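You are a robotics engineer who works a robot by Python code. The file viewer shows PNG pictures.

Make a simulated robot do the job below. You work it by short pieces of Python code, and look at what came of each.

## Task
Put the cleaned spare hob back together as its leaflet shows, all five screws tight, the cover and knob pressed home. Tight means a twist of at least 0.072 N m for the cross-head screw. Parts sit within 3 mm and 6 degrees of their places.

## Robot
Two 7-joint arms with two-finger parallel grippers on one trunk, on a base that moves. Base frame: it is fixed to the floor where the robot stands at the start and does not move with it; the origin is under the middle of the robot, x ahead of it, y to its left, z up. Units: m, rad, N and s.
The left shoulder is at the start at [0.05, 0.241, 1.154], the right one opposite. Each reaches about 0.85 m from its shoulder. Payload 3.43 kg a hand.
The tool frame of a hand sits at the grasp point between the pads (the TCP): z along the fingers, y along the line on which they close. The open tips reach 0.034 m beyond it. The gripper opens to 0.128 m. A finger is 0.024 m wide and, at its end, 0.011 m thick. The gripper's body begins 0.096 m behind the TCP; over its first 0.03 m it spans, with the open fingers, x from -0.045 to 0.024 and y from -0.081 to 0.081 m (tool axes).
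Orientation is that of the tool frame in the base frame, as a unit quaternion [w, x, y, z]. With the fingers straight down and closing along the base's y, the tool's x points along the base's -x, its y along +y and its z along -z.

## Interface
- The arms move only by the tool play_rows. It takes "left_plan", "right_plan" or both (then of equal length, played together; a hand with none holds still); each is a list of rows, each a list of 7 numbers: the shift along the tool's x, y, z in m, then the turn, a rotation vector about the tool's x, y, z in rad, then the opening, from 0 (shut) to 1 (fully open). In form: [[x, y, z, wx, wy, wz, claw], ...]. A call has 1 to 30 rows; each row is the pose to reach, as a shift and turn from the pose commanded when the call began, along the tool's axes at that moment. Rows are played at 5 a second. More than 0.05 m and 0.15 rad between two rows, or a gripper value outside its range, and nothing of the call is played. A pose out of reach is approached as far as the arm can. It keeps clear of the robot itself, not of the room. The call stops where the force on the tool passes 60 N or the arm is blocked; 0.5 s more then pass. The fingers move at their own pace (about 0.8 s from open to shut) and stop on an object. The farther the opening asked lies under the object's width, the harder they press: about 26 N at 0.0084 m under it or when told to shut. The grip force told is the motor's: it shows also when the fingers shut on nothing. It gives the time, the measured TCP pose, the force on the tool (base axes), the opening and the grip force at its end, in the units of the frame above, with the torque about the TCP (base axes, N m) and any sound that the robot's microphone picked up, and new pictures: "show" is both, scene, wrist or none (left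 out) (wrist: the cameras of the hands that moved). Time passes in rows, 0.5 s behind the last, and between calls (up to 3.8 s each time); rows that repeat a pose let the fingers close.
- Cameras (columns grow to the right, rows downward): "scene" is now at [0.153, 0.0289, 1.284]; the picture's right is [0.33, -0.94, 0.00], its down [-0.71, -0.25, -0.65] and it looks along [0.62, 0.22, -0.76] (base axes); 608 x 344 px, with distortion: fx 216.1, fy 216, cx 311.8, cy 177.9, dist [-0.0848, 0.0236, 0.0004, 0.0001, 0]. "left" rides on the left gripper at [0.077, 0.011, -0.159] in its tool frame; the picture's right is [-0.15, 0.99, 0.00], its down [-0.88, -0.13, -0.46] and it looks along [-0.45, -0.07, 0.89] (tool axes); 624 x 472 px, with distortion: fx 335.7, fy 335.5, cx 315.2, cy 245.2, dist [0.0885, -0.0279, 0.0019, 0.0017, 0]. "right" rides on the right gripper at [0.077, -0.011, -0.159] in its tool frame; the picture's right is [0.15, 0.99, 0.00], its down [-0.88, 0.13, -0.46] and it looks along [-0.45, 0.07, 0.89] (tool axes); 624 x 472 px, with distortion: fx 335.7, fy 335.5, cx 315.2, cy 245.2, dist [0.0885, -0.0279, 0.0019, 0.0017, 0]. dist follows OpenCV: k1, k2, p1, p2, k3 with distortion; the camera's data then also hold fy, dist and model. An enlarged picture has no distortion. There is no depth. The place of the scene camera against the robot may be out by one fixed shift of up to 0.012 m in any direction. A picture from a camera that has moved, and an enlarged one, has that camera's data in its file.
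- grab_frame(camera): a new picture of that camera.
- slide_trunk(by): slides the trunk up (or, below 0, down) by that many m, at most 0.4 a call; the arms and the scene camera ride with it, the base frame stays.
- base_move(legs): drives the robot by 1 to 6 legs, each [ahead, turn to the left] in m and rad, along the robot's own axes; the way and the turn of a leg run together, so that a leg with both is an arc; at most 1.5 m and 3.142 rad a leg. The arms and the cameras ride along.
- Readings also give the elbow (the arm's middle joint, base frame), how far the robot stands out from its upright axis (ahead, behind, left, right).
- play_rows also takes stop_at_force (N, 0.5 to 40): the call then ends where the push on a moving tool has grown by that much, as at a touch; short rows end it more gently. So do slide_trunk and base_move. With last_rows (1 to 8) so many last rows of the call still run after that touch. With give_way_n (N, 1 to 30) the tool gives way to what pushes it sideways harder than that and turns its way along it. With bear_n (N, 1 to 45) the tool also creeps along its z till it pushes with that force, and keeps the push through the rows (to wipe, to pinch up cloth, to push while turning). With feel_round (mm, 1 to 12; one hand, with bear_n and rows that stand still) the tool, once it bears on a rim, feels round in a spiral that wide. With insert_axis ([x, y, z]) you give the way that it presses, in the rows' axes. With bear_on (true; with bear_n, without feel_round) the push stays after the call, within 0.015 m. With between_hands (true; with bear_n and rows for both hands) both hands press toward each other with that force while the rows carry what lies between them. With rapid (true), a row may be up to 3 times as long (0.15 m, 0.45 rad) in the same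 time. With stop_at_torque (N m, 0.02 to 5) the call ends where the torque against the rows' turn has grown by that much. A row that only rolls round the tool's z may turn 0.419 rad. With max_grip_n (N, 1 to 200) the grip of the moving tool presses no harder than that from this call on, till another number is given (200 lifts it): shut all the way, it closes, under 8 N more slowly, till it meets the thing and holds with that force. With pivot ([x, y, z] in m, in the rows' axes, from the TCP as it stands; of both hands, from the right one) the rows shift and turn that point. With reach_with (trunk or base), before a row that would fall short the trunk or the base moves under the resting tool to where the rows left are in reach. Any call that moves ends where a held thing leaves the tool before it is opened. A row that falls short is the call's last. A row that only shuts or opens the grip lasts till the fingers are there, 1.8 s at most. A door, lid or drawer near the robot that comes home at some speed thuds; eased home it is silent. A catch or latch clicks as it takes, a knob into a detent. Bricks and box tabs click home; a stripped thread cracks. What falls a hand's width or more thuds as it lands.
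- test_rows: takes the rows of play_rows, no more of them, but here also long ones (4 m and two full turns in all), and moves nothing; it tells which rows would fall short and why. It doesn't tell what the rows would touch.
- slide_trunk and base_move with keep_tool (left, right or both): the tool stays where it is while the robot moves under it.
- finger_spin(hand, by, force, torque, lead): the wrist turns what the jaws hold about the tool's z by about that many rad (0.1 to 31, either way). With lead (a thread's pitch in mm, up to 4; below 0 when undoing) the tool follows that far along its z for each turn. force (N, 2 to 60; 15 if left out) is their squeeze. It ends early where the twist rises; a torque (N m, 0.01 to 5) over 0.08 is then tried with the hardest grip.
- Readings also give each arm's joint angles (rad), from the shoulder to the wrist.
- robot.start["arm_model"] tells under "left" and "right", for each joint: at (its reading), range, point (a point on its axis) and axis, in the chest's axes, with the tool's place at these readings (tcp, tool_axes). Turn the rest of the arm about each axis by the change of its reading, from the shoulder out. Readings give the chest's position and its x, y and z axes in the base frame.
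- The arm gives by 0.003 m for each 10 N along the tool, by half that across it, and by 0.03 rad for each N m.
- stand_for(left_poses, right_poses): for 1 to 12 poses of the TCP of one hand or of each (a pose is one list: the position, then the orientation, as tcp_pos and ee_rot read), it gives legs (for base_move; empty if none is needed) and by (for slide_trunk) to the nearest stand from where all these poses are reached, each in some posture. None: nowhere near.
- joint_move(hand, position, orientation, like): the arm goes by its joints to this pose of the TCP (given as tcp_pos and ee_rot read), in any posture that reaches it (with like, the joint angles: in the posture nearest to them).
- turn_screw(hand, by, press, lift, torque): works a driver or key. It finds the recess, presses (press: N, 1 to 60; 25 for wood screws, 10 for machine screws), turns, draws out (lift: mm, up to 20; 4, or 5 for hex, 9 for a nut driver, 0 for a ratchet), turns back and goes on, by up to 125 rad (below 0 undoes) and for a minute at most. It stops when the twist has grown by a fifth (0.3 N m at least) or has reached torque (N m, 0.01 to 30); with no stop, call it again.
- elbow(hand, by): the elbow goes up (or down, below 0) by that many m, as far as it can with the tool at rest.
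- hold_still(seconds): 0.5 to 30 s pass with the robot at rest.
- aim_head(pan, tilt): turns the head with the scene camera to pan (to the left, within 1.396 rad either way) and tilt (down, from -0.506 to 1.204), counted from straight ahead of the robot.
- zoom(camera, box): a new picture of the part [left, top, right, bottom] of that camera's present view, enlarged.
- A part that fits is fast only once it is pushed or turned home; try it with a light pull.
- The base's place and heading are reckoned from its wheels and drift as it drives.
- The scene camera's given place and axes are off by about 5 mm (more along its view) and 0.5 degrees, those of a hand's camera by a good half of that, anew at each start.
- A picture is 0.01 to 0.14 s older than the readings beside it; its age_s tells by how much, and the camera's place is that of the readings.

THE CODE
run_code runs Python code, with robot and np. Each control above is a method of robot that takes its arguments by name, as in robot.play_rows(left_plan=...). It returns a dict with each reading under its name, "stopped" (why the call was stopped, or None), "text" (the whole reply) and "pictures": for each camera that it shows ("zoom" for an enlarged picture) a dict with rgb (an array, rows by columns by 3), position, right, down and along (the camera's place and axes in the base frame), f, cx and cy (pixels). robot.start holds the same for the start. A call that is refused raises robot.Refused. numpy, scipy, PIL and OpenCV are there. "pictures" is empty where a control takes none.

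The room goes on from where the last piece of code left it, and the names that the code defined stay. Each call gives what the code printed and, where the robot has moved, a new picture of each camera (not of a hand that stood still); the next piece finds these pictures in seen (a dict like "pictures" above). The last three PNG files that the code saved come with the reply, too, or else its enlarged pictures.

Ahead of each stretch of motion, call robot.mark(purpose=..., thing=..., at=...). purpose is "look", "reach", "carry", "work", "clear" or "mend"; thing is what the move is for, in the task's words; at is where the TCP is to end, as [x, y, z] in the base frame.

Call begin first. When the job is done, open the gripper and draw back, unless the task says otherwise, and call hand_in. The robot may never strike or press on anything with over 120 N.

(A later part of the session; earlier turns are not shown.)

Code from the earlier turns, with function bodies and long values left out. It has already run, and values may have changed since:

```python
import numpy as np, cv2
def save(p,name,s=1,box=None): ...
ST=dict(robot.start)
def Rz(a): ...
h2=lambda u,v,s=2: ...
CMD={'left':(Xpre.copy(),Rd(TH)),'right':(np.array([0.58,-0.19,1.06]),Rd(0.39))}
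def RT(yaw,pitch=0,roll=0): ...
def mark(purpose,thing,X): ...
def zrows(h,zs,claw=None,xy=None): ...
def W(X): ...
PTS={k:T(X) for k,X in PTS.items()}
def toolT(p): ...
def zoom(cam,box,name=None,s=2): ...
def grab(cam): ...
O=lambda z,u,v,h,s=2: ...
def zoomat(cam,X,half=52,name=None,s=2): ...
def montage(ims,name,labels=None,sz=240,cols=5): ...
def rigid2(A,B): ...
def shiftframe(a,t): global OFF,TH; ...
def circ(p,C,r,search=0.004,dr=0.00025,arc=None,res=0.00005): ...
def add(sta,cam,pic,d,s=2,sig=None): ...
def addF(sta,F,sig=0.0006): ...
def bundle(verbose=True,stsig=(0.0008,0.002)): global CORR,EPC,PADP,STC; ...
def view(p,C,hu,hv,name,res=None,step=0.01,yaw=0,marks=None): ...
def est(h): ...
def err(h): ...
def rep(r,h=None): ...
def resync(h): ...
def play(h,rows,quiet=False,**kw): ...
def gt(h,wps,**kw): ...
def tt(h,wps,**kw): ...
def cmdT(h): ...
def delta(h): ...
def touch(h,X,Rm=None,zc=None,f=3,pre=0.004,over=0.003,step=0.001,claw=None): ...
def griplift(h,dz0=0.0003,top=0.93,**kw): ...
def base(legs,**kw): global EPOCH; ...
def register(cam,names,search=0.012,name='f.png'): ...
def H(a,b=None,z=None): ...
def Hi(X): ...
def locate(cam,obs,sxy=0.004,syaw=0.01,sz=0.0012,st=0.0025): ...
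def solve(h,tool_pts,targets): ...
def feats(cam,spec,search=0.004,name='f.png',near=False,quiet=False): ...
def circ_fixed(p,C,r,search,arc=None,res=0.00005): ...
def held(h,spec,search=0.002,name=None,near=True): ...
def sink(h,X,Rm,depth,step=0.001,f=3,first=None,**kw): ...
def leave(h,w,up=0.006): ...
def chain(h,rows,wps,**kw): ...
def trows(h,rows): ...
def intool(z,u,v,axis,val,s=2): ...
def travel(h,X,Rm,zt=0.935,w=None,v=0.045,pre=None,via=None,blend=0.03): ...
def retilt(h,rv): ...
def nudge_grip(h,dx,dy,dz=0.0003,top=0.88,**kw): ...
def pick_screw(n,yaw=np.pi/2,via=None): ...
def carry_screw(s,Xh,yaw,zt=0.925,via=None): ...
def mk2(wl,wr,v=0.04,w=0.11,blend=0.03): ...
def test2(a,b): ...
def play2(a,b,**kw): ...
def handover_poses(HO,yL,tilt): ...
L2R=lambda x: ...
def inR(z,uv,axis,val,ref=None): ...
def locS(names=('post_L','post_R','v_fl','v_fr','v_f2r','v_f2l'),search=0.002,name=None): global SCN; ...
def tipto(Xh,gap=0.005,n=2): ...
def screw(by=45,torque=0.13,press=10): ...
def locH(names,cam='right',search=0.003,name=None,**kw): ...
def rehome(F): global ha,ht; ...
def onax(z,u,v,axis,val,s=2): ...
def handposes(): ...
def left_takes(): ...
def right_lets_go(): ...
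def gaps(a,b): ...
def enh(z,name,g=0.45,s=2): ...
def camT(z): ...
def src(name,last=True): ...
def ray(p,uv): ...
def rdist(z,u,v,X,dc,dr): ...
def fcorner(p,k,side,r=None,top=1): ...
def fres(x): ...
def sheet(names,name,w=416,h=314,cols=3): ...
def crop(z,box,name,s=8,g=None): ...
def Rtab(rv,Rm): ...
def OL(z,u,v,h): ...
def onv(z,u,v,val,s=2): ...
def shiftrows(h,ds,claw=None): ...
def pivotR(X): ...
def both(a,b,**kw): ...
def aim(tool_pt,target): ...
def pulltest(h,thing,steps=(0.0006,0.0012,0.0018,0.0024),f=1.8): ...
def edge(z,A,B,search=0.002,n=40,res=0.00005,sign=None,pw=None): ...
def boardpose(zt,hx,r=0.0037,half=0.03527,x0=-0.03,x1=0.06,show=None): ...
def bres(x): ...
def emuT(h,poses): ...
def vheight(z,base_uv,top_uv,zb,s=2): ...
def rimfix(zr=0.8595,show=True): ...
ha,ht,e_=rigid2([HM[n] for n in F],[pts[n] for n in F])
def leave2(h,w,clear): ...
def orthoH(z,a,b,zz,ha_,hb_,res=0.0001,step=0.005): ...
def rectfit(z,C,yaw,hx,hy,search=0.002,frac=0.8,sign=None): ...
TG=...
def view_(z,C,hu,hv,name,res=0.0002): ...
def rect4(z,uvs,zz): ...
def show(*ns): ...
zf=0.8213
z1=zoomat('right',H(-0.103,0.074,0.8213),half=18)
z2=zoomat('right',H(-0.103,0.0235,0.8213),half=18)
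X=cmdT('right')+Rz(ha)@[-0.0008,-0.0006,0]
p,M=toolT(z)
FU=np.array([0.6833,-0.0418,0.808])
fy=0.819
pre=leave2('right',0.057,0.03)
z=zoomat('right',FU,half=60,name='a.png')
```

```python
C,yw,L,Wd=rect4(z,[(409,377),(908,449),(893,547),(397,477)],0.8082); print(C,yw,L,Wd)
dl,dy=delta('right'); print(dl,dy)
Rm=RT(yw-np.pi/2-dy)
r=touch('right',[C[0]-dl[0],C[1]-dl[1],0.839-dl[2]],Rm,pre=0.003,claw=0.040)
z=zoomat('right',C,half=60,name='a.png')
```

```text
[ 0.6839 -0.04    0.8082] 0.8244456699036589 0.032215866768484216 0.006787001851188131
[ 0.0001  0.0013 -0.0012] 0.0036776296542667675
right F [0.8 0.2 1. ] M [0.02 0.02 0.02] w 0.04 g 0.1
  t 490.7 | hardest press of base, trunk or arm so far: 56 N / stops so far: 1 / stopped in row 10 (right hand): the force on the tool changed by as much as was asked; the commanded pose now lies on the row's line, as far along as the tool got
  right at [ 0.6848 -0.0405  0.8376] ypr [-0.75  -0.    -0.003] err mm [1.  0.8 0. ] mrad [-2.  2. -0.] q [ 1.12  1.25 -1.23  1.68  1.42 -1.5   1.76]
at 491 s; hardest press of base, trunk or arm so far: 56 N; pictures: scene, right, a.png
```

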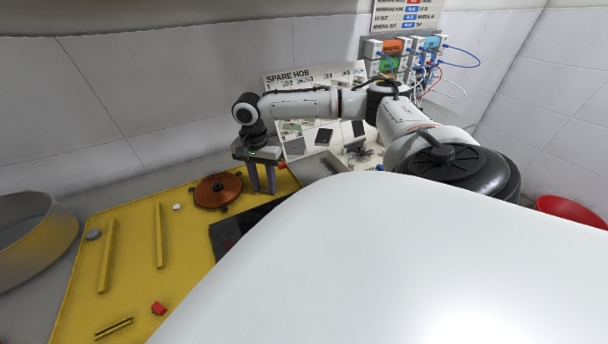

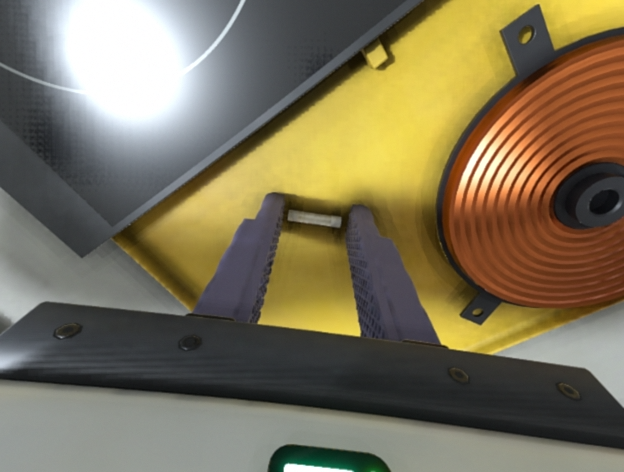

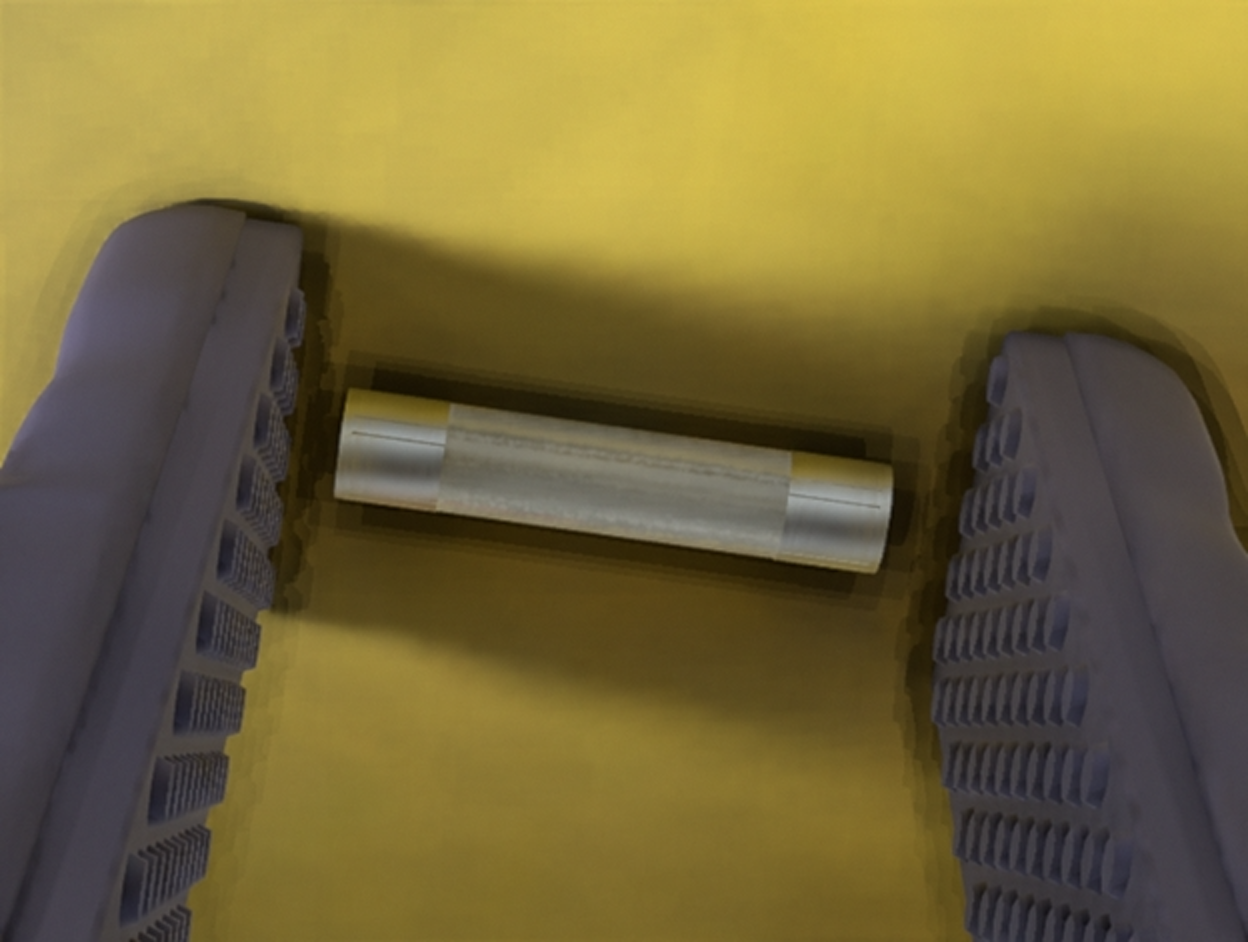

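```python
Q=np.array([intool(z,u,v,2,0.0305) for u,v in [(348,389),(892,464),(877,573),(335,497)]]); print(Q*1000, Q.mean(0))
q=Q.mean(0)
Xh=H(*TG['fuse'],0.866)
mark('carry','fuse',W(Xh+[0,0,-0.011]))
r=nudge_grip('right',q[0],q[1],dz=0.0003,top=0.86,max_grip_n=10)
assert 0.028<ST['right_gripper_width']<0.034
travel('right',Xh,RT(ha),zt=0.925)
F=locH(['post_front','post_L','post_R','pinM_R'])
z=zoomat('right',H(*TG['fuse'],0.826),half=60,name='a.png'); p,M=toolT(z); print(Hi(p))
```

```text
[[  3.6961 -17.001   30.5   ]
 [  3.8375  15.1637  30.5   ]
 [ -3.1842  15.5537  30.5   ]
 [ -3.1815 -16.9981  30.5   ]] [ 0.0003 -0.0008  0.0305]
right F [ 0.1 -0.6  0.1] M [ 0.01 -0.   -0.01] w 0.0315 g 9.9
  t 492.9 | hardest press of base, trunk or arm so far: 56 N / stops so far: 1
  right at [ 0.6846 -0.0413  0.8614] ypr [-0.75   0.    -0.003] err mm [1.6 0.4 1.4] mrad [-2.  2.  0.] q [ 1.15  1.26 -1.21  1.7   1.44 -1.56  1.76]
11 rows: every row is in reach
right F [ 0.  -0.9 -0.9] M [-0.    0.02  0.  ] w 0.0315 g 9.7
  t 495.6 | hardest press of base, trunk or arm so far: 56 N / stops so far: 1
  right at [ 0.5439 -0.3543  0.8671] ypr [ 0.022 -0.003 -0.003] err mm [ 1.2 -0.5  1.1] mrad [-3.  3. -2.] q [ 1.26  2.23 -1.6   1.93  1.66 -1.25  0.26]
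 post_front [-0.4 -1. ]; post_R [0.  0.8] DROP; pinM_R [-0.5 -0.9];
  located: shift [ 0.32  1.14  0.27 -0.17 -0.2  -0.3 ] res [ 0.1 -0.  -0.1  0. ]
[-0.1279  0.0524  0.8671]
at 496 s; hardest press of base, trunk or arm so far: 56 N; pictures: scene, right, a.png
```

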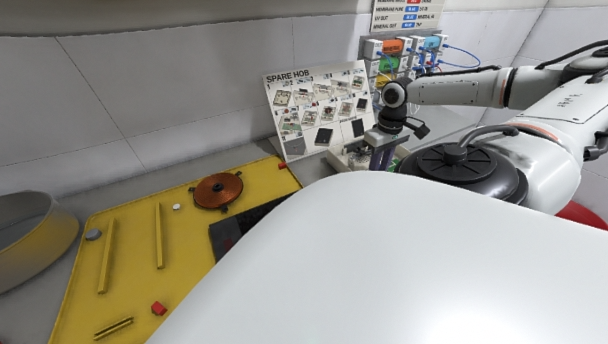

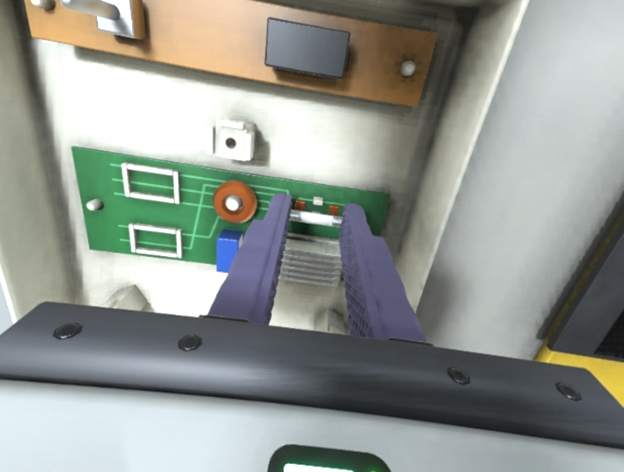

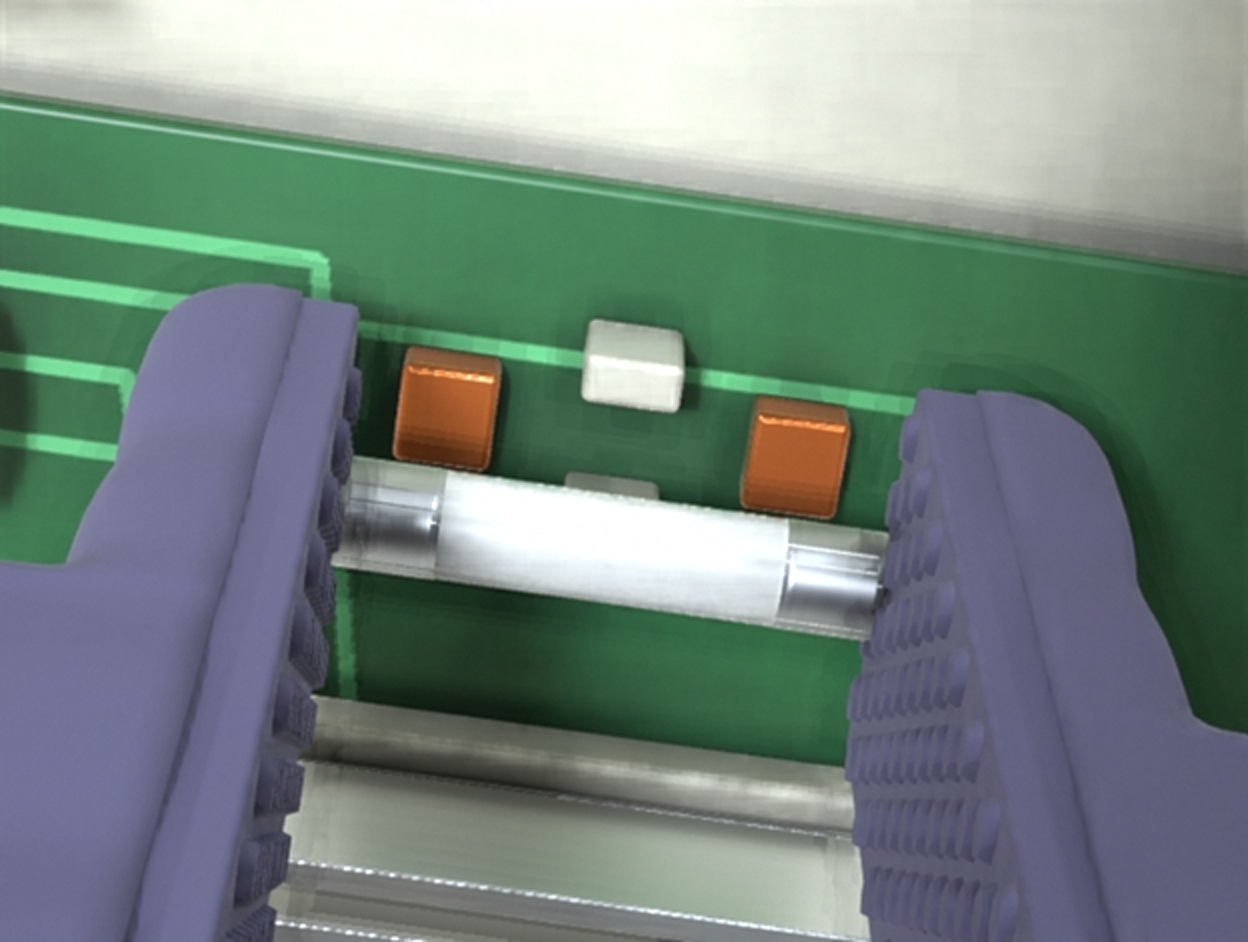

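```python
Q=np.array([intool(z,u,v,2,0.031) for u,v in [(446,473),(789,519),(777,624),(435,580)]]); print(Q*1000, Q.mean(0)); q=Q.mean(0)
p1=rect4(z,[(406,366),(501,378),(489,473),(393,461)],0.8207)[0]; p2=rect4(z,[(755,413),(851,426),(836,520),(740,508)],0.8207)[0]
print(Hi(p1),Hi(p2),Hi((p1+p2)/2), Hi(O(z,633,392,0.8243)))
tg=(p1+p2)/2
X,Rm=solve('right',[(Q[0]+Q[3])/2,(Q[1]+Q[2])/2],[tg-Rz(ha)@[0,0.01,0],tg+Rz(ha)@[0,0.01,0]])
```

```text
[[  3.5369 -10.266   31.    ]
 [  3.7065  10.0451  31.    ]
 [ -3.0312  10.4879  31.    ]
 [ -3.2837 -10.0511  31.    ]] [0.0002 0.0001 0.031 ]
[-0.1292  0.0416  0.8207] [-0.1293  0.0638  0.8207] [-0.1292  0.0527  0.8207] [-0.134   0.0527  0.8243]
  move mm [-0.98  0.32  0.  ] turn mrad -7.9 res [[0.01, -0.21], [-0.01, 0.21]] gap mm [np.float64(15.4), np.float64(15.3)]
at 496 s; hardest press of base, trunk or arm so far: 56 N; pictures: none, as the robot has not moved
```

```python
mark('carry','fuse',W(X+[0,0,-0.012]))
r=sink('right',X,Rm,0.016,f=2.5,first=[0.002,0.004,0.006])
F=locH(['post_front','pinM_R'])
z=zoomat('right',H(*TG['fuse'],0.826),half=60,name='a.png'); p,M=toolT(z); print(Hi(p),Hi(p+M@q))
```

```text
right F [-0.3 -1.4  1.8] M [-0.05  0.04  0.01] w 0.0315 g 10.2
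  t 498.3 | heard: snap / hardest press of base, trunk or arm so far: 56 N / stops so far: 1 / stopped in row 11 (right hand): the force on the tool changed by as much as was asked; the commanded pose now lies on the row's line, as far along as the tool got
  right at [ 0.5423 -0.3544  0.8563] ypr [ 0.021 -0.005 -0.005] err mm [ 0.6 -1.   0. ] mrad [-5.  5.  5.] q [ 1.26  2.22 -1.64  1.93  1.64 -1.22  0.26]
  sank to 0.8563
 post_front [-1.5 -0.6]; pinM_R [-1.7 -0.3];
  located: shift [ 1.27  0.77  0.51 -0.38 -0.4   0.03] res [ 0.1 -0.  -0.1  0.1]
[-0.1293  0.0529  0.8573] [-0.1297  0.0529  0.8263]
at 498 s; hardest press of base, trunk or arm so far: 56 N; pictures: scene, right, a.png
```

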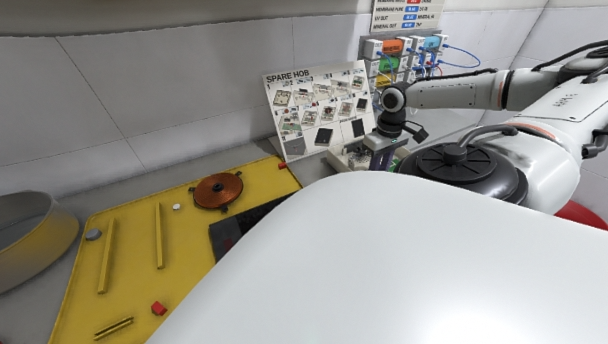

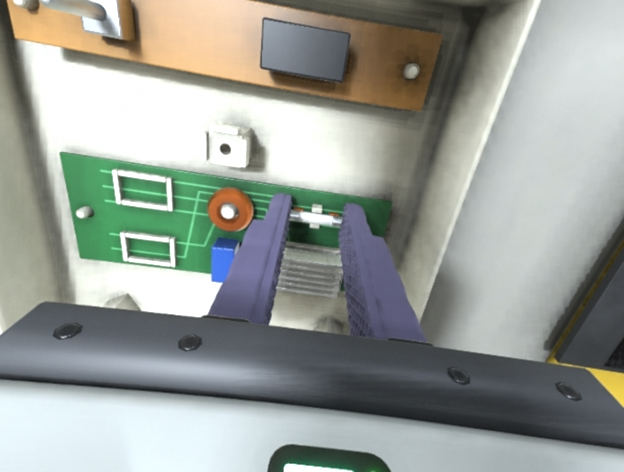

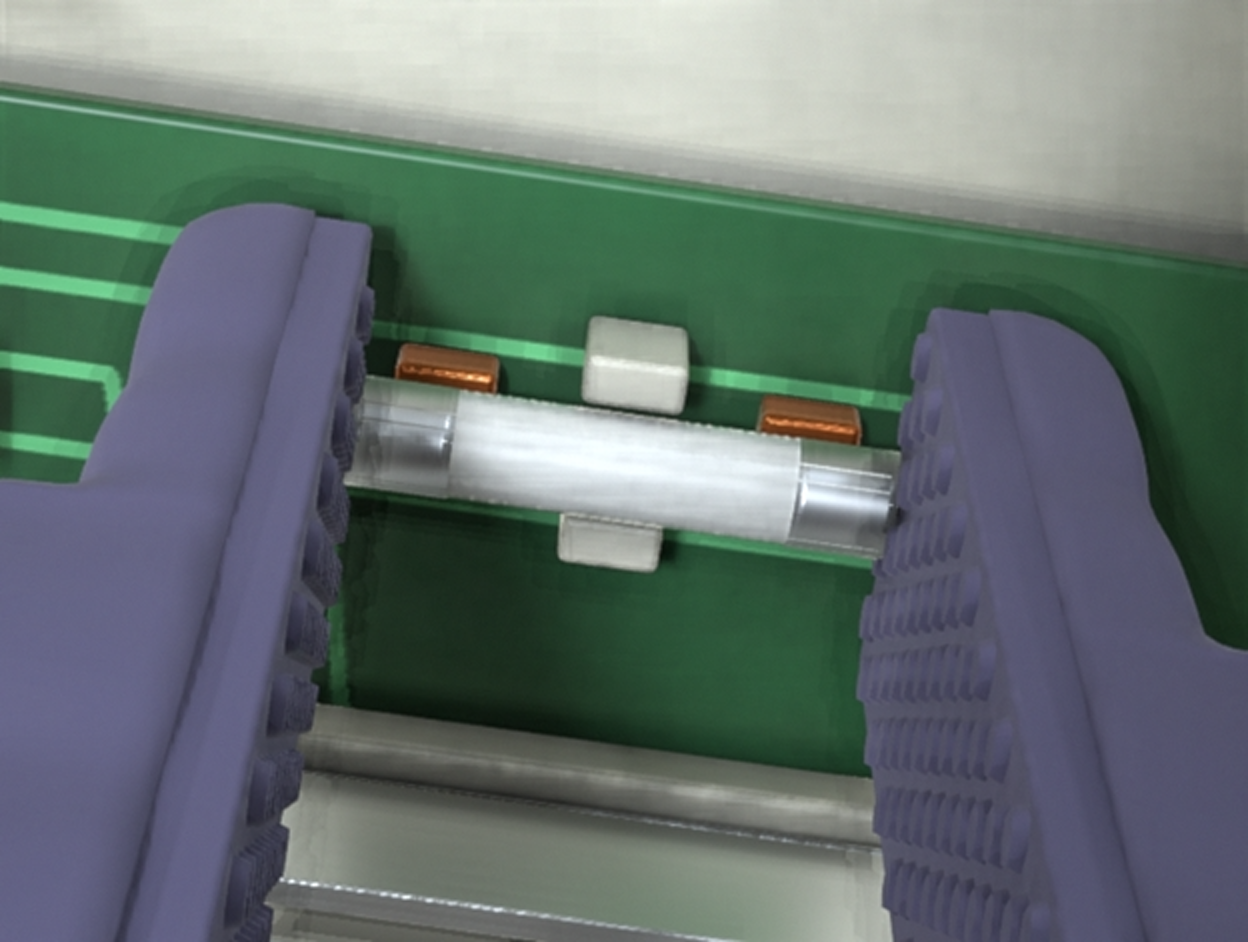

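```python
mark('work','fuse',W(cmdT('right')+[0,0,-0.001]))
r=sink('right',cmdT('right'),None,0.0025,step=0.0005,f=3.5)
z0=zoom('right',[255,160,375,250]); 
r=pulltest('right','fuse',steps=(0.0006,0.0012,0.0018,0.0024),f=2.5)
z1=zoom('right',[255,160,375,250]); save(np.hstack([z0['rgb'],z1['rgb']]),'a.png',1)
```

```text
right F [-0.5 -0.3  0.5] M [-0.03  0.    0.03] w 0.0315 g 10.1
  t 499.6 | hardest press of base, trunk or arm so far: 56 N / stops so far: 1 / stopped in row 4 (right hand): the force on the tool changed by as much as was asked; the commanded pose now lies on the row's line, as far along as the tool got
  right at [ 0.5423 -0.3544  0.8562] ypr [ 0.023 -0.006 -0.004] err mm [ 0.6 -1.   0. ] mrad [-4.  6.  7.] q [ 1.26  2.23 -1.64  1.93  1.64 -1.22  0.26]
  sank to 0.8562
right F [ 0.5 -0.6 -0.9] M [-0.01  0.   -0.03] w 0.0315 g 9.9
  t 501.1 | hardest press of base, trunk or arm so far: 56 N / stops so far: 1 / stopped in row 4 (right hand): the force on the tool changed by as much as was asked; the commanded pose now lies on the row's line, as far along as the tool got
  right at [ 0.5424 -0.3543  0.8565] ypr [ 0.022 -0.005 -0.003] err mm [ 0.7 -0.9  0. ] mrad [-3.  5.  6.] q [ 1.26  2.22 -1.63  1.93  1.64 -1.22  0.26]
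at 501 s; hardest press of base, trunk or arm so far: 56 N; pictures: scene, a.png
```

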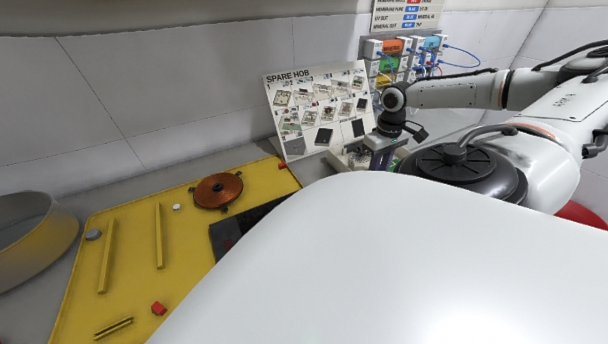

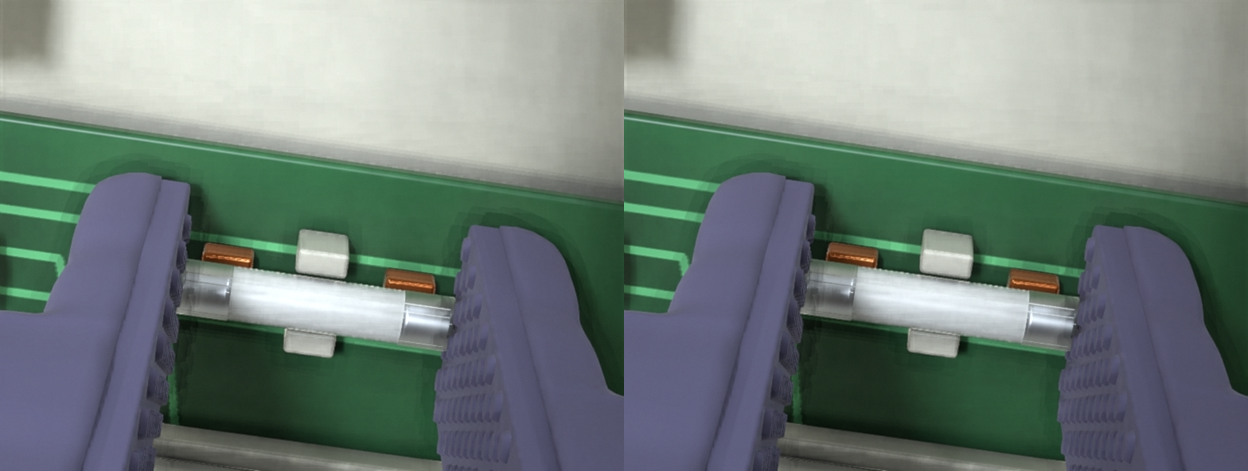

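```python
zl=zoom('scene',[240,55,400,190],'a.png'); print(zl['rgb'].shape)
```

```text
(346, 608, 3)
at 501 s; hardest press of base, trunk or arm so far: 56 N; pictures: a.png
```

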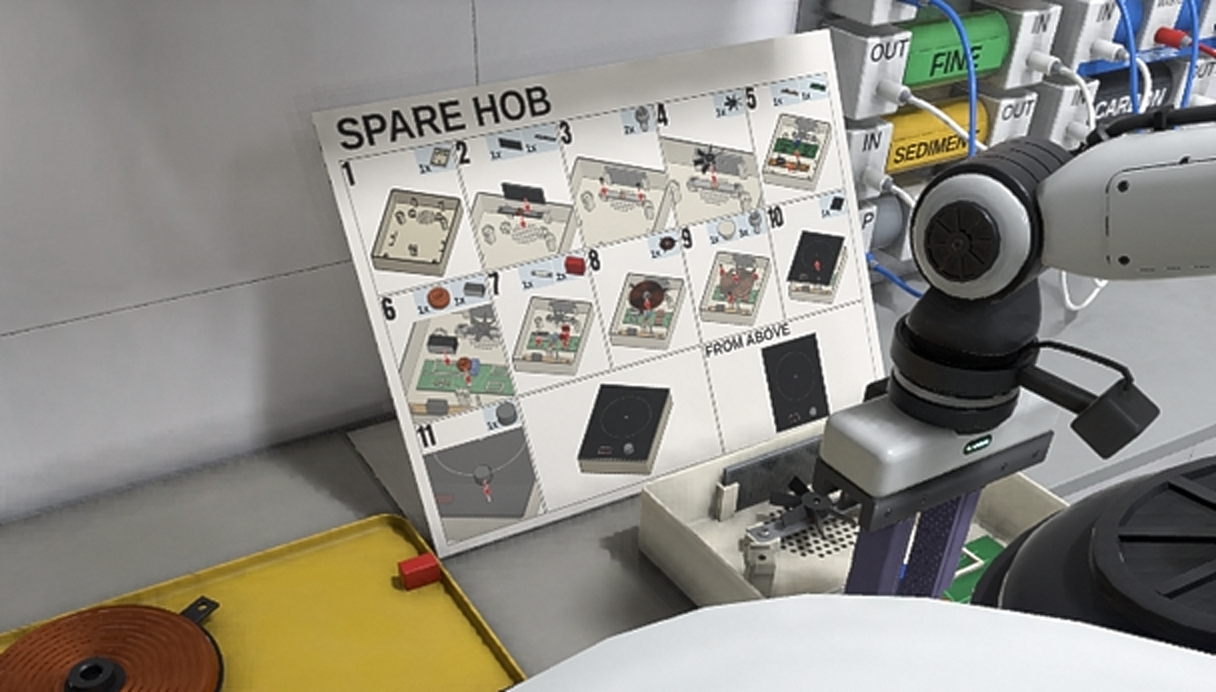

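```python
BL=O(zl,440,557,0.803); RL=O(zl,347,433,0.803); print('BL',BL,'rear',RL, 'capB',O(zl,420,563,0.8208),'tray corner',O(zl,400,514,0.815), 'bottom edge',O(zl,640,488,0.803))
d=RL-BL; n=np.array([-d[1],d[0],0]); n/=np.linalg.norm(n)
o,dd=ray(zl,h2(312,114)); TL=o+dd*((BL-o)@n)/(dd@n); print('TL',TL,np.linalg.norm(TL-BL))
for vv in (-0.14,-0.15,-0.16,-0.17):
    X_=o+dd*(vv-o[1])/dd[1]; print(vv,X_)
o2,d2=ray(zl,h2(830,29)); print('TR',o2+d2*(TL[2]-o2[2])/d2[2])
```

```text
BL [ 0.7816 -0.1513  0.803 ] rear [ 0.9693 -0.1501  0.803 ] capB [ 0.7615 -0.1288  0.8208] tray corner [ 0.828  -0.1407  0.815 ] bottom edge [ 0.7842 -0.3228  0.803 ]
TL [ 0.9298 -0.1504  1.0645] 0.30058281561407507
-0.14 [ 0.8943 -0.14    1.0757]
-0.15 [ 0.9285 -0.15    1.0649]
-0.16 [ 0.9628 -0.16    1.0541]
-0.17 [ 0.9971 -0.17    1.0434]
TR [ 0.9279 -0.5721  1.0645]
at 501 s; hardest press of base, trunk or arm so far: 56 N; pictures: none, as the robot has not moved
```

```python
CB=np.array([0.7634,-0.1313,0.8208])
pre=leave2('right',0.039,0.03)
mark('clear','fuse',W(cmdT('right')+[0,0,0.03]))
r=play('right',pre,quiet=True)
zs=zoomat('right',H(*TG['fuse'],0.825),half=70); 
mark('reach','capacitor',W([CB[0],CB[1],0.846]))
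travel('right',[CB[0],CB[1]+0.001,0.868],RT(1.546),zt=0.925,w=0.026)
z=zoomat('right',CB,half=60,name='a.png'); save(zs,'b.png',1)
```

```text
16 rows: every row is in reach
right F [0.6 0.2 0.1] M [ 0.04 -0.02 -0.02] w 0.0276 g 0.1
  t 506.7 | hardest press of base, trunk or arm so far: 56 N / stops so far: 1
  right at [ 0.7647 -0.1296  0.8672] ypr [ 1.55  -0.     0.003] err mm [ 1.3  0.7 -0.8] mrad [-0.  3.  4.] q [ 1.18  1.27 -1.18  1.3   1.46 -1.56 -0.94]
at 507 s; hardest press of base, trunk or arm so far: 56 N; pictures: scene, right, a.png, b.png
```

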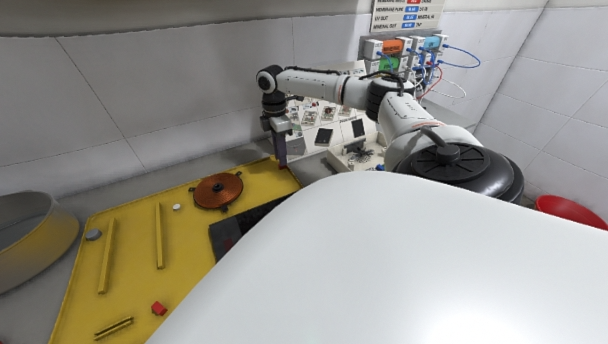

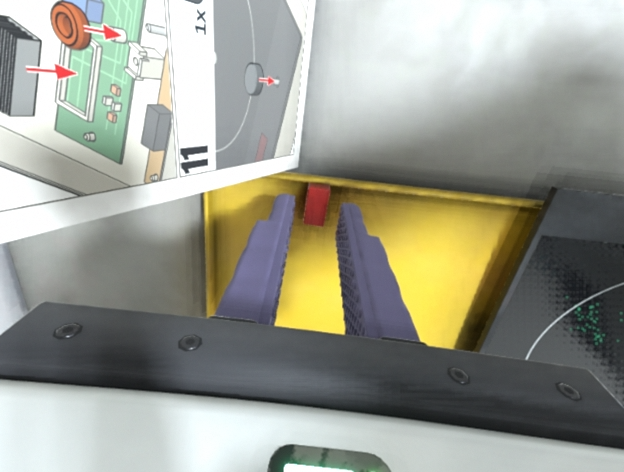

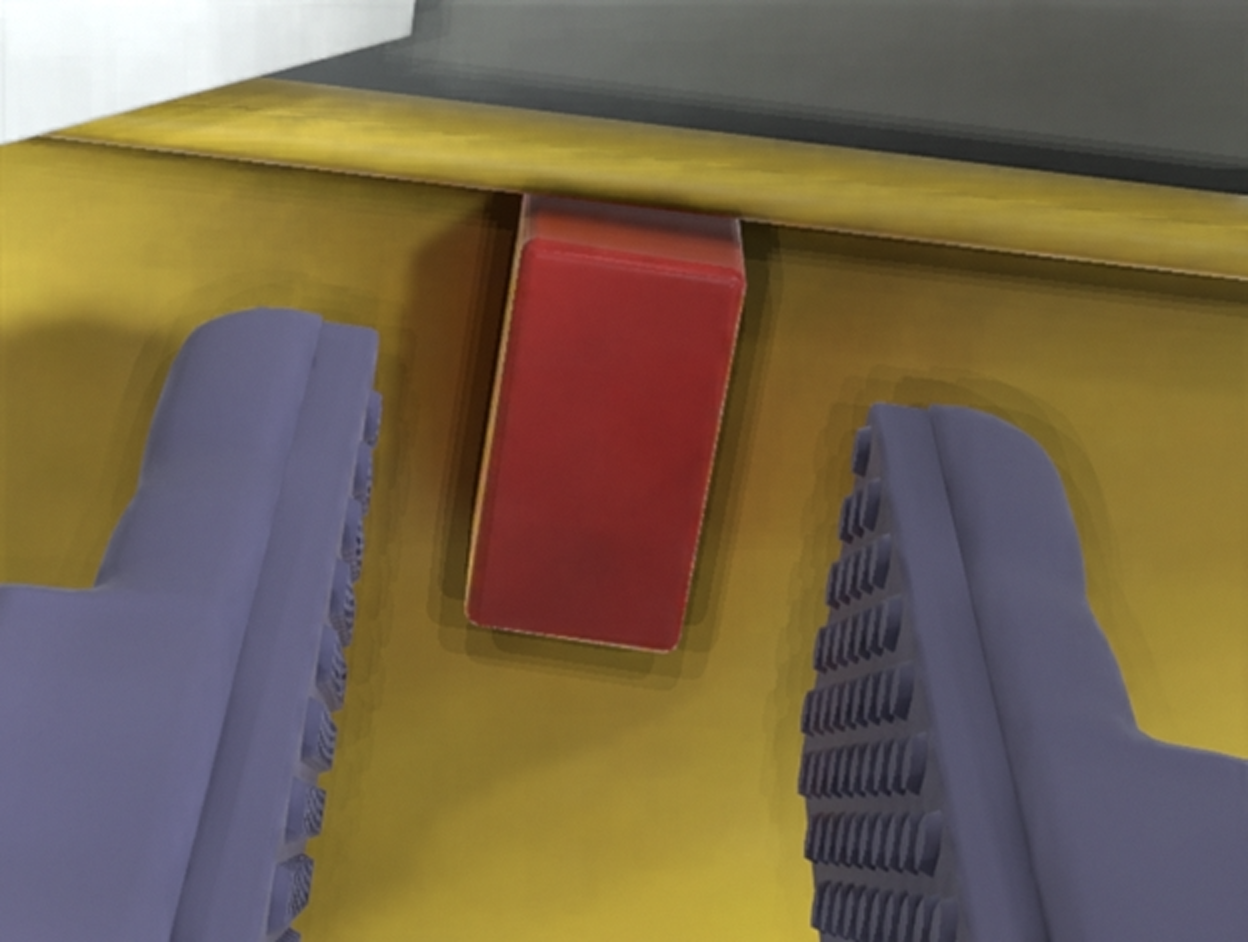

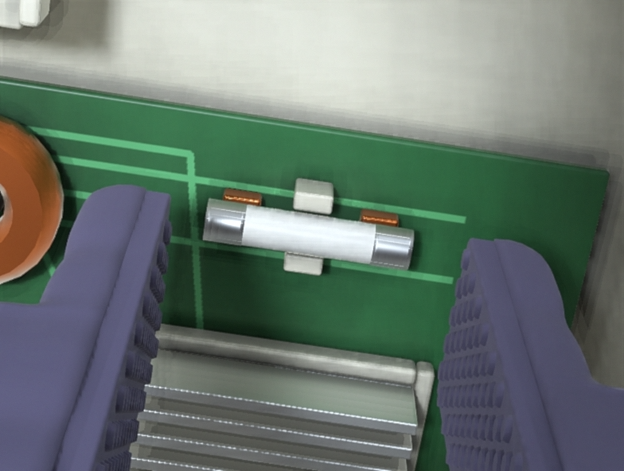

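```python
C,yw,L,Wd=rect4(z,[(521,236),(465,623),(679,654),(747,268)],0.8208); print(C,yw,L,Wd)
dl,dy=delta('right'); print(dl,dy)
Xg=np.array([C[0]-dl[0],C[1]-dl[1]+0.0015,0.8462-dl[2]]); Rm=RT(yw-dy)
r=sink('right',[Xg[0],Xg[1],cmdT('right')[2]],Rm,cmdT('right')[2]-Xg[2],f=3,first=list(np.linspace(0.004,cmdT('right')[2]-Xg[2],5)))
z=zoomat('right',C,half=60,name='a.png')
```

```text
[ 0.765  -0.1324  0.8208] 1.549049820359397 0.025999760834121664 0.013951659805573714
[ 0.0018 -0.0001 -0.0011] 0.00368731049498483
right F [ 0.5  0.6 -1. ] M [0.02 0.   0.03] w 0.0265 g 0.1
  t 508.2 | hardest press of base, trunk or arm so far: 56 N / stops so far: 1
  right at [ 0.7641 -0.131   0.8463] ypr [ 1.552 -0.002  0.005] err mm [ 0.9 -0.1 -1. ] mrad [-2.  5.  6.] q [ 1.14  1.26 -1.19  1.29  1.46 -1.51 -0.94]
  sank to 0.8473
at 508 s; hardest press of base, trunk or arm so far: 56 N; pictures: scene, right, a.png
```

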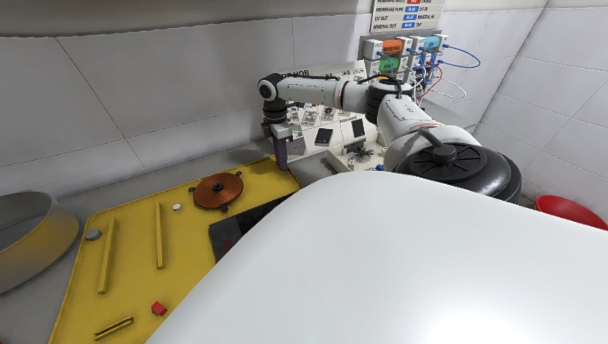

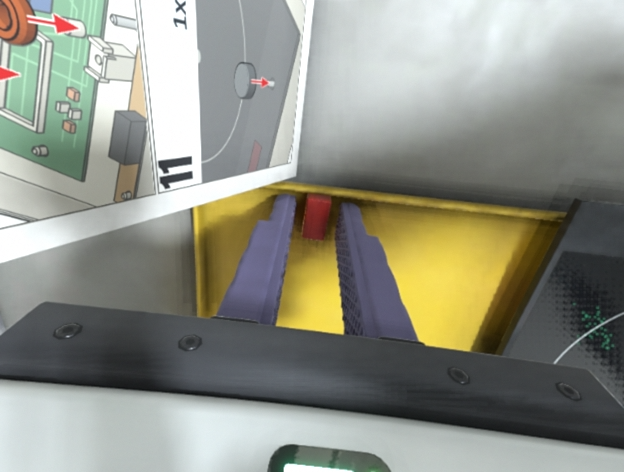

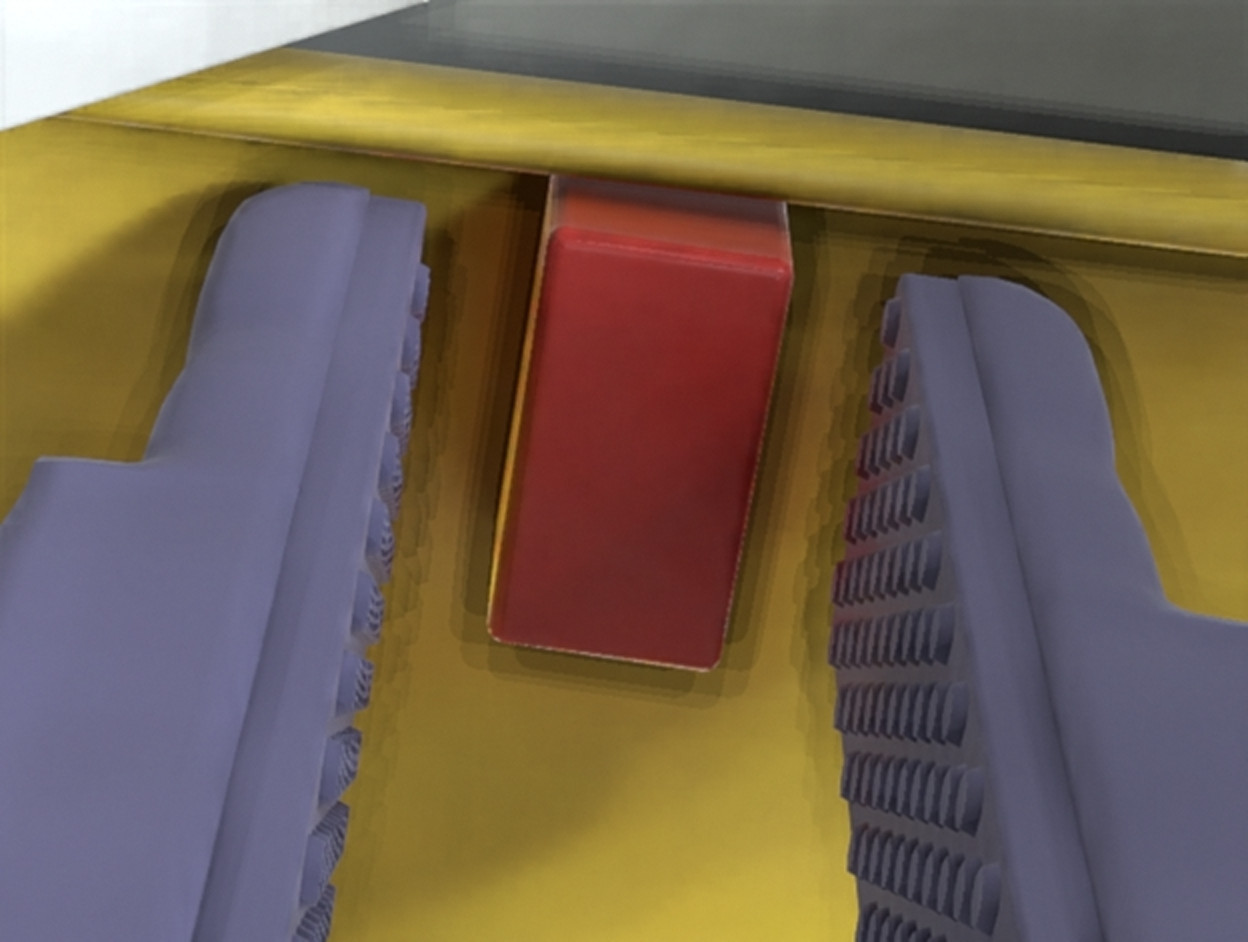

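```python
Xh=H(*TG['capB'],0.870)+Rz(ha)@[0,0.0015,0]
mark('carry','capacitor',W(Xh+[0,0,-0.011]))
z0=cmdT('right')[2]; xy=W(cmdT('right')+[0.0005,0,0]); xy2=W(cmdT('right')+[0,0.0015,0])
r=play('right',zrows('right',[z0],xy=xy,claw=0.0)+zrows('right',[z0+0.002,z0+0.008,z0+0.022],xy=xy2,claw=0.0),max_grip_n=18)
assert 0.011<ST['right_gripper_width']<0.015
travel('right',Xh,RT(np.pi/2+ha),zt=0.925)
F=locH(['post_front','post_L','post_R','pinM_R','pinD_R'])
z=zoomat('right',H(*TG['capB'],0.83),half=60,name='a.png'); p,M=toolT(z); print(Hi(p))
```

```text
right F [-0.7 -0.1 -0.5] M [ 0.05 -0.02 -0.01] w 0.013 g 16.6
  t 510.0 | hardest press of base, trunk or arm so far: 56 N / stops so far: 1
  right at [ 0.7628 -0.1292  0.869 ] ypr [ 1.551 -0.002  0.003] err mm [-0.4  0.1 -0.4] mrad [-2.  4.  6.] q [ 1.18  1.27 -1.17  1.31  1.45 -1.57 -0.93]
11 rows: every row is in reach
right F [ 0.1 -0.2 -0.3] M [-0.04 -0.01 -0.01] w 0.013 g 16.6
  t 512.7 | hardest press of base, trunk or arm so far: 56 N / stops so far: 1
  right at [ 0.5868 -0.4562  0.8701] ypr [ 1.593 -0.005  0.006] err mm [1.8 0.  0.1] mrad [-5.  6. -2.] q [ 1.28  2.11 -1.62  1.46  1.75 -1.3  -1.67]
Traceback (most recent call last):
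  File "code203", line 7, in <module>
    F=locH(['post_front','post_L','post_R','pinM_R','pinD_R'])
  File "code96", line 8, in locH
    dot=n.startswith('v_'); z=zoomat(cam,H(n)); X,rr,q,im=circ(z,H(n)+(off if dot else 0),RAD[n],0.0022 if dot and F else search+(0 if dot else 0.002)); ok=q>5.5 and abs(rr-RAD[n])<0.00017; ims.append(im)
                                                                                          ~~~^^^
KeyError: 'pinD_R'
at 513 s; hardest press of base, trunk or arm so far: 56 N; pictures: scene, right, 1315_zoom.png, 1316_zoom.png, 1317_zoom.png
```

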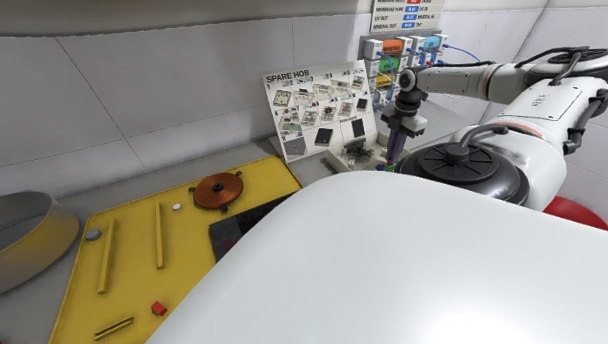

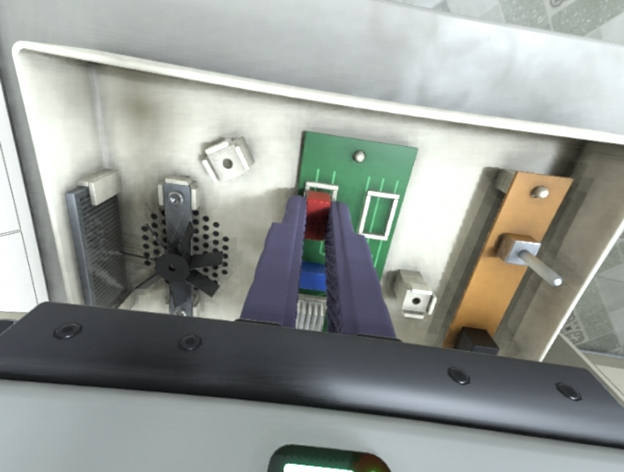

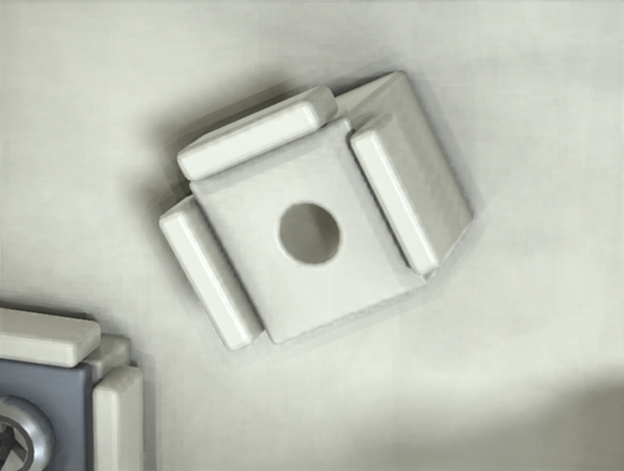

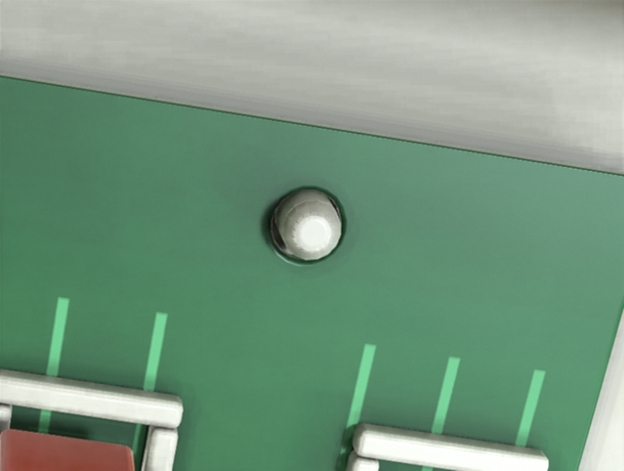

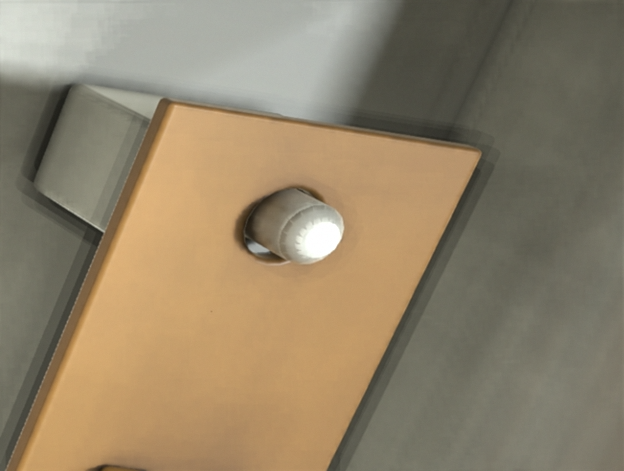

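```python
F=locH(['post_front','post_R','pinM_R'])
z=zoomat('right',H(*TG['capB'],0.83)+[-0.012,0,0],half=66,name='a.png'); p,M=toolT(z); print(Hi(p))
```

```text
post_front [-0.4  0.3]; post_R [ 0.1 -0.1]; pinM_R [-0.7  0. ] DROP;
  located: shift [-0.    0.3  -0.66 -0.31 -0.24  0.43] res [-0.1 -0.1  0.1  0.1]
[-0.0884 -0.0502  0.8702]
at 513 s; hardest press of base, trunk or arm so far: 56 N; pictures: a.png
```

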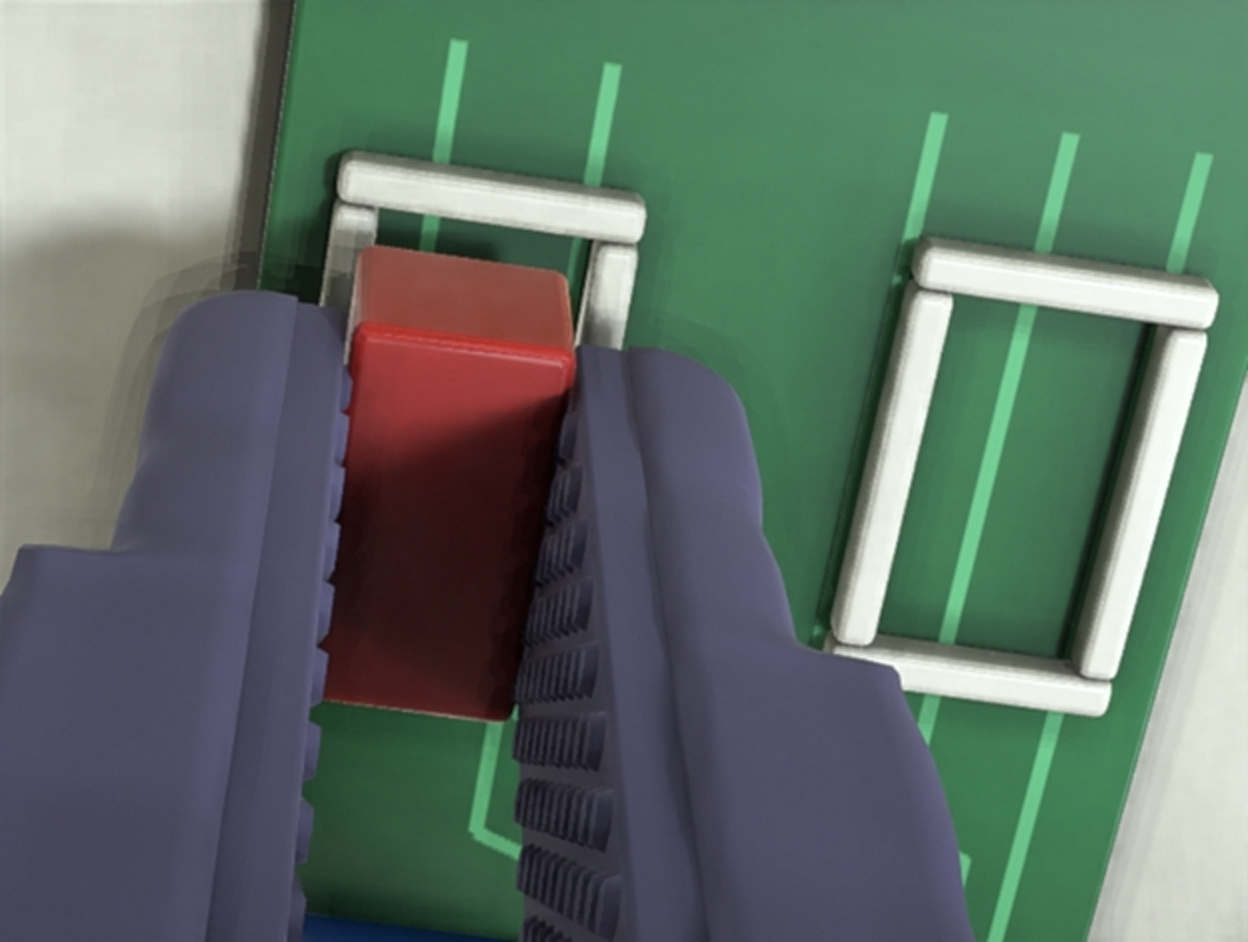

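```python
f=lambda uvs,zz:[np.round(Hi(O(z,*uv,zz))[:2]*1000,2).tolist() for uv in uvs]
print('F',f([(952,294),(1174,325),(1082,674),(874,645)],0.8213)); print('B',f([(376,207),(600,238)],0.8213))
for zb in (0.8295,0.8289,0.828): print(zb,'cap bottom',f([(360,243),(570,270)],zb),'top',f([(355,322),(576,349),(510,722),(325,701)],zb+0.016))
print(Hi(p+M@[0,0,0.0413]))
```

```text
F [[-122.38, -64.6], [-138.04, -64.67], [-138.08, -37.79], [-122.62, -37.83]]
B [[-82.34, -64.85], [-97.76, -64.95]]
0.8295 cap bottom [[-81.43, -64.74], [-95.37, -64.96]] top [[-81.46, -64.75], [-95.11, -65.03], [-95.13, -39.32], [-83.05, -39.04]]
0.8289 cap bottom [[-81.45, -64.56], [-95.42, -64.78]] top [[-81.48, -64.54], [-95.17, -64.83], [-95.19, -39.03], [-83.07, -38.76]]
0.828 cap bottom [[-81.47, -64.28], [-95.5, -64.5]] top [[-81.5, -64.24], [-95.26, -64.52], [-95.28, -38.61], [-83.1, -38.33]]
[-0.0886 -0.0505  0.8289]
at 513 s; hardest press of base, trunk or arm so far: 56 N; pictures: none, as the robot has not moved
```

```python
X=cmdT('right')+Rz(ha)@[-0.0016,0.0003,0]
mark('carry','capacitor',W(X+[0,0,-0.011]))
r=sink('right',X,Rz(0.003)@CMD['right'][1],0.015,f=3,first=[0.002,0.004,0.006])
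F=locH(['post_front','post_R'])
z=zoomat('right',H(*TG['capB'],0.83)+[-0.012,0,0],half=66,name='a.png'); p,M=toolT(z); print(Hi(p))
```

```text
right F [ 0.2 -1.4  0.8] M [ 0.07 -0.03  0.  ] w 0.013 g 16.1
  t 515.1 | heard: snap / hardest press of base, trunk or arm so far: 56 N / stops so far: 1 / stopped in row 10 (right hand): the force on the tool changed by as much as was asked; the commanded pose now lies on the row's line, as far along as the tool got
  right at [ 0.5849 -0.4566  0.8608] ypr [ 1.6   -0.003  0.005] err mm [ 1.4 -0.6  0. ] mrad [-3.  5.  3.] q [ 1.29  2.11 -1.66  1.46  1.75 -1.27 -1.68]
  sank to 0.8608
 post_front [-0.5 -1.3]; post_R [ 0.4 -1.9];
  located: shift [-0.12  2.29 -1.15 -0.39 -0.38  0.5 ] res [-0.1 -0.1  0.1  0.1]
[-0.09   -0.05    0.8603]
at 515 s; hardest press of base, trunk or arm so far: 56 N; pictures: scene, right, a.png
```

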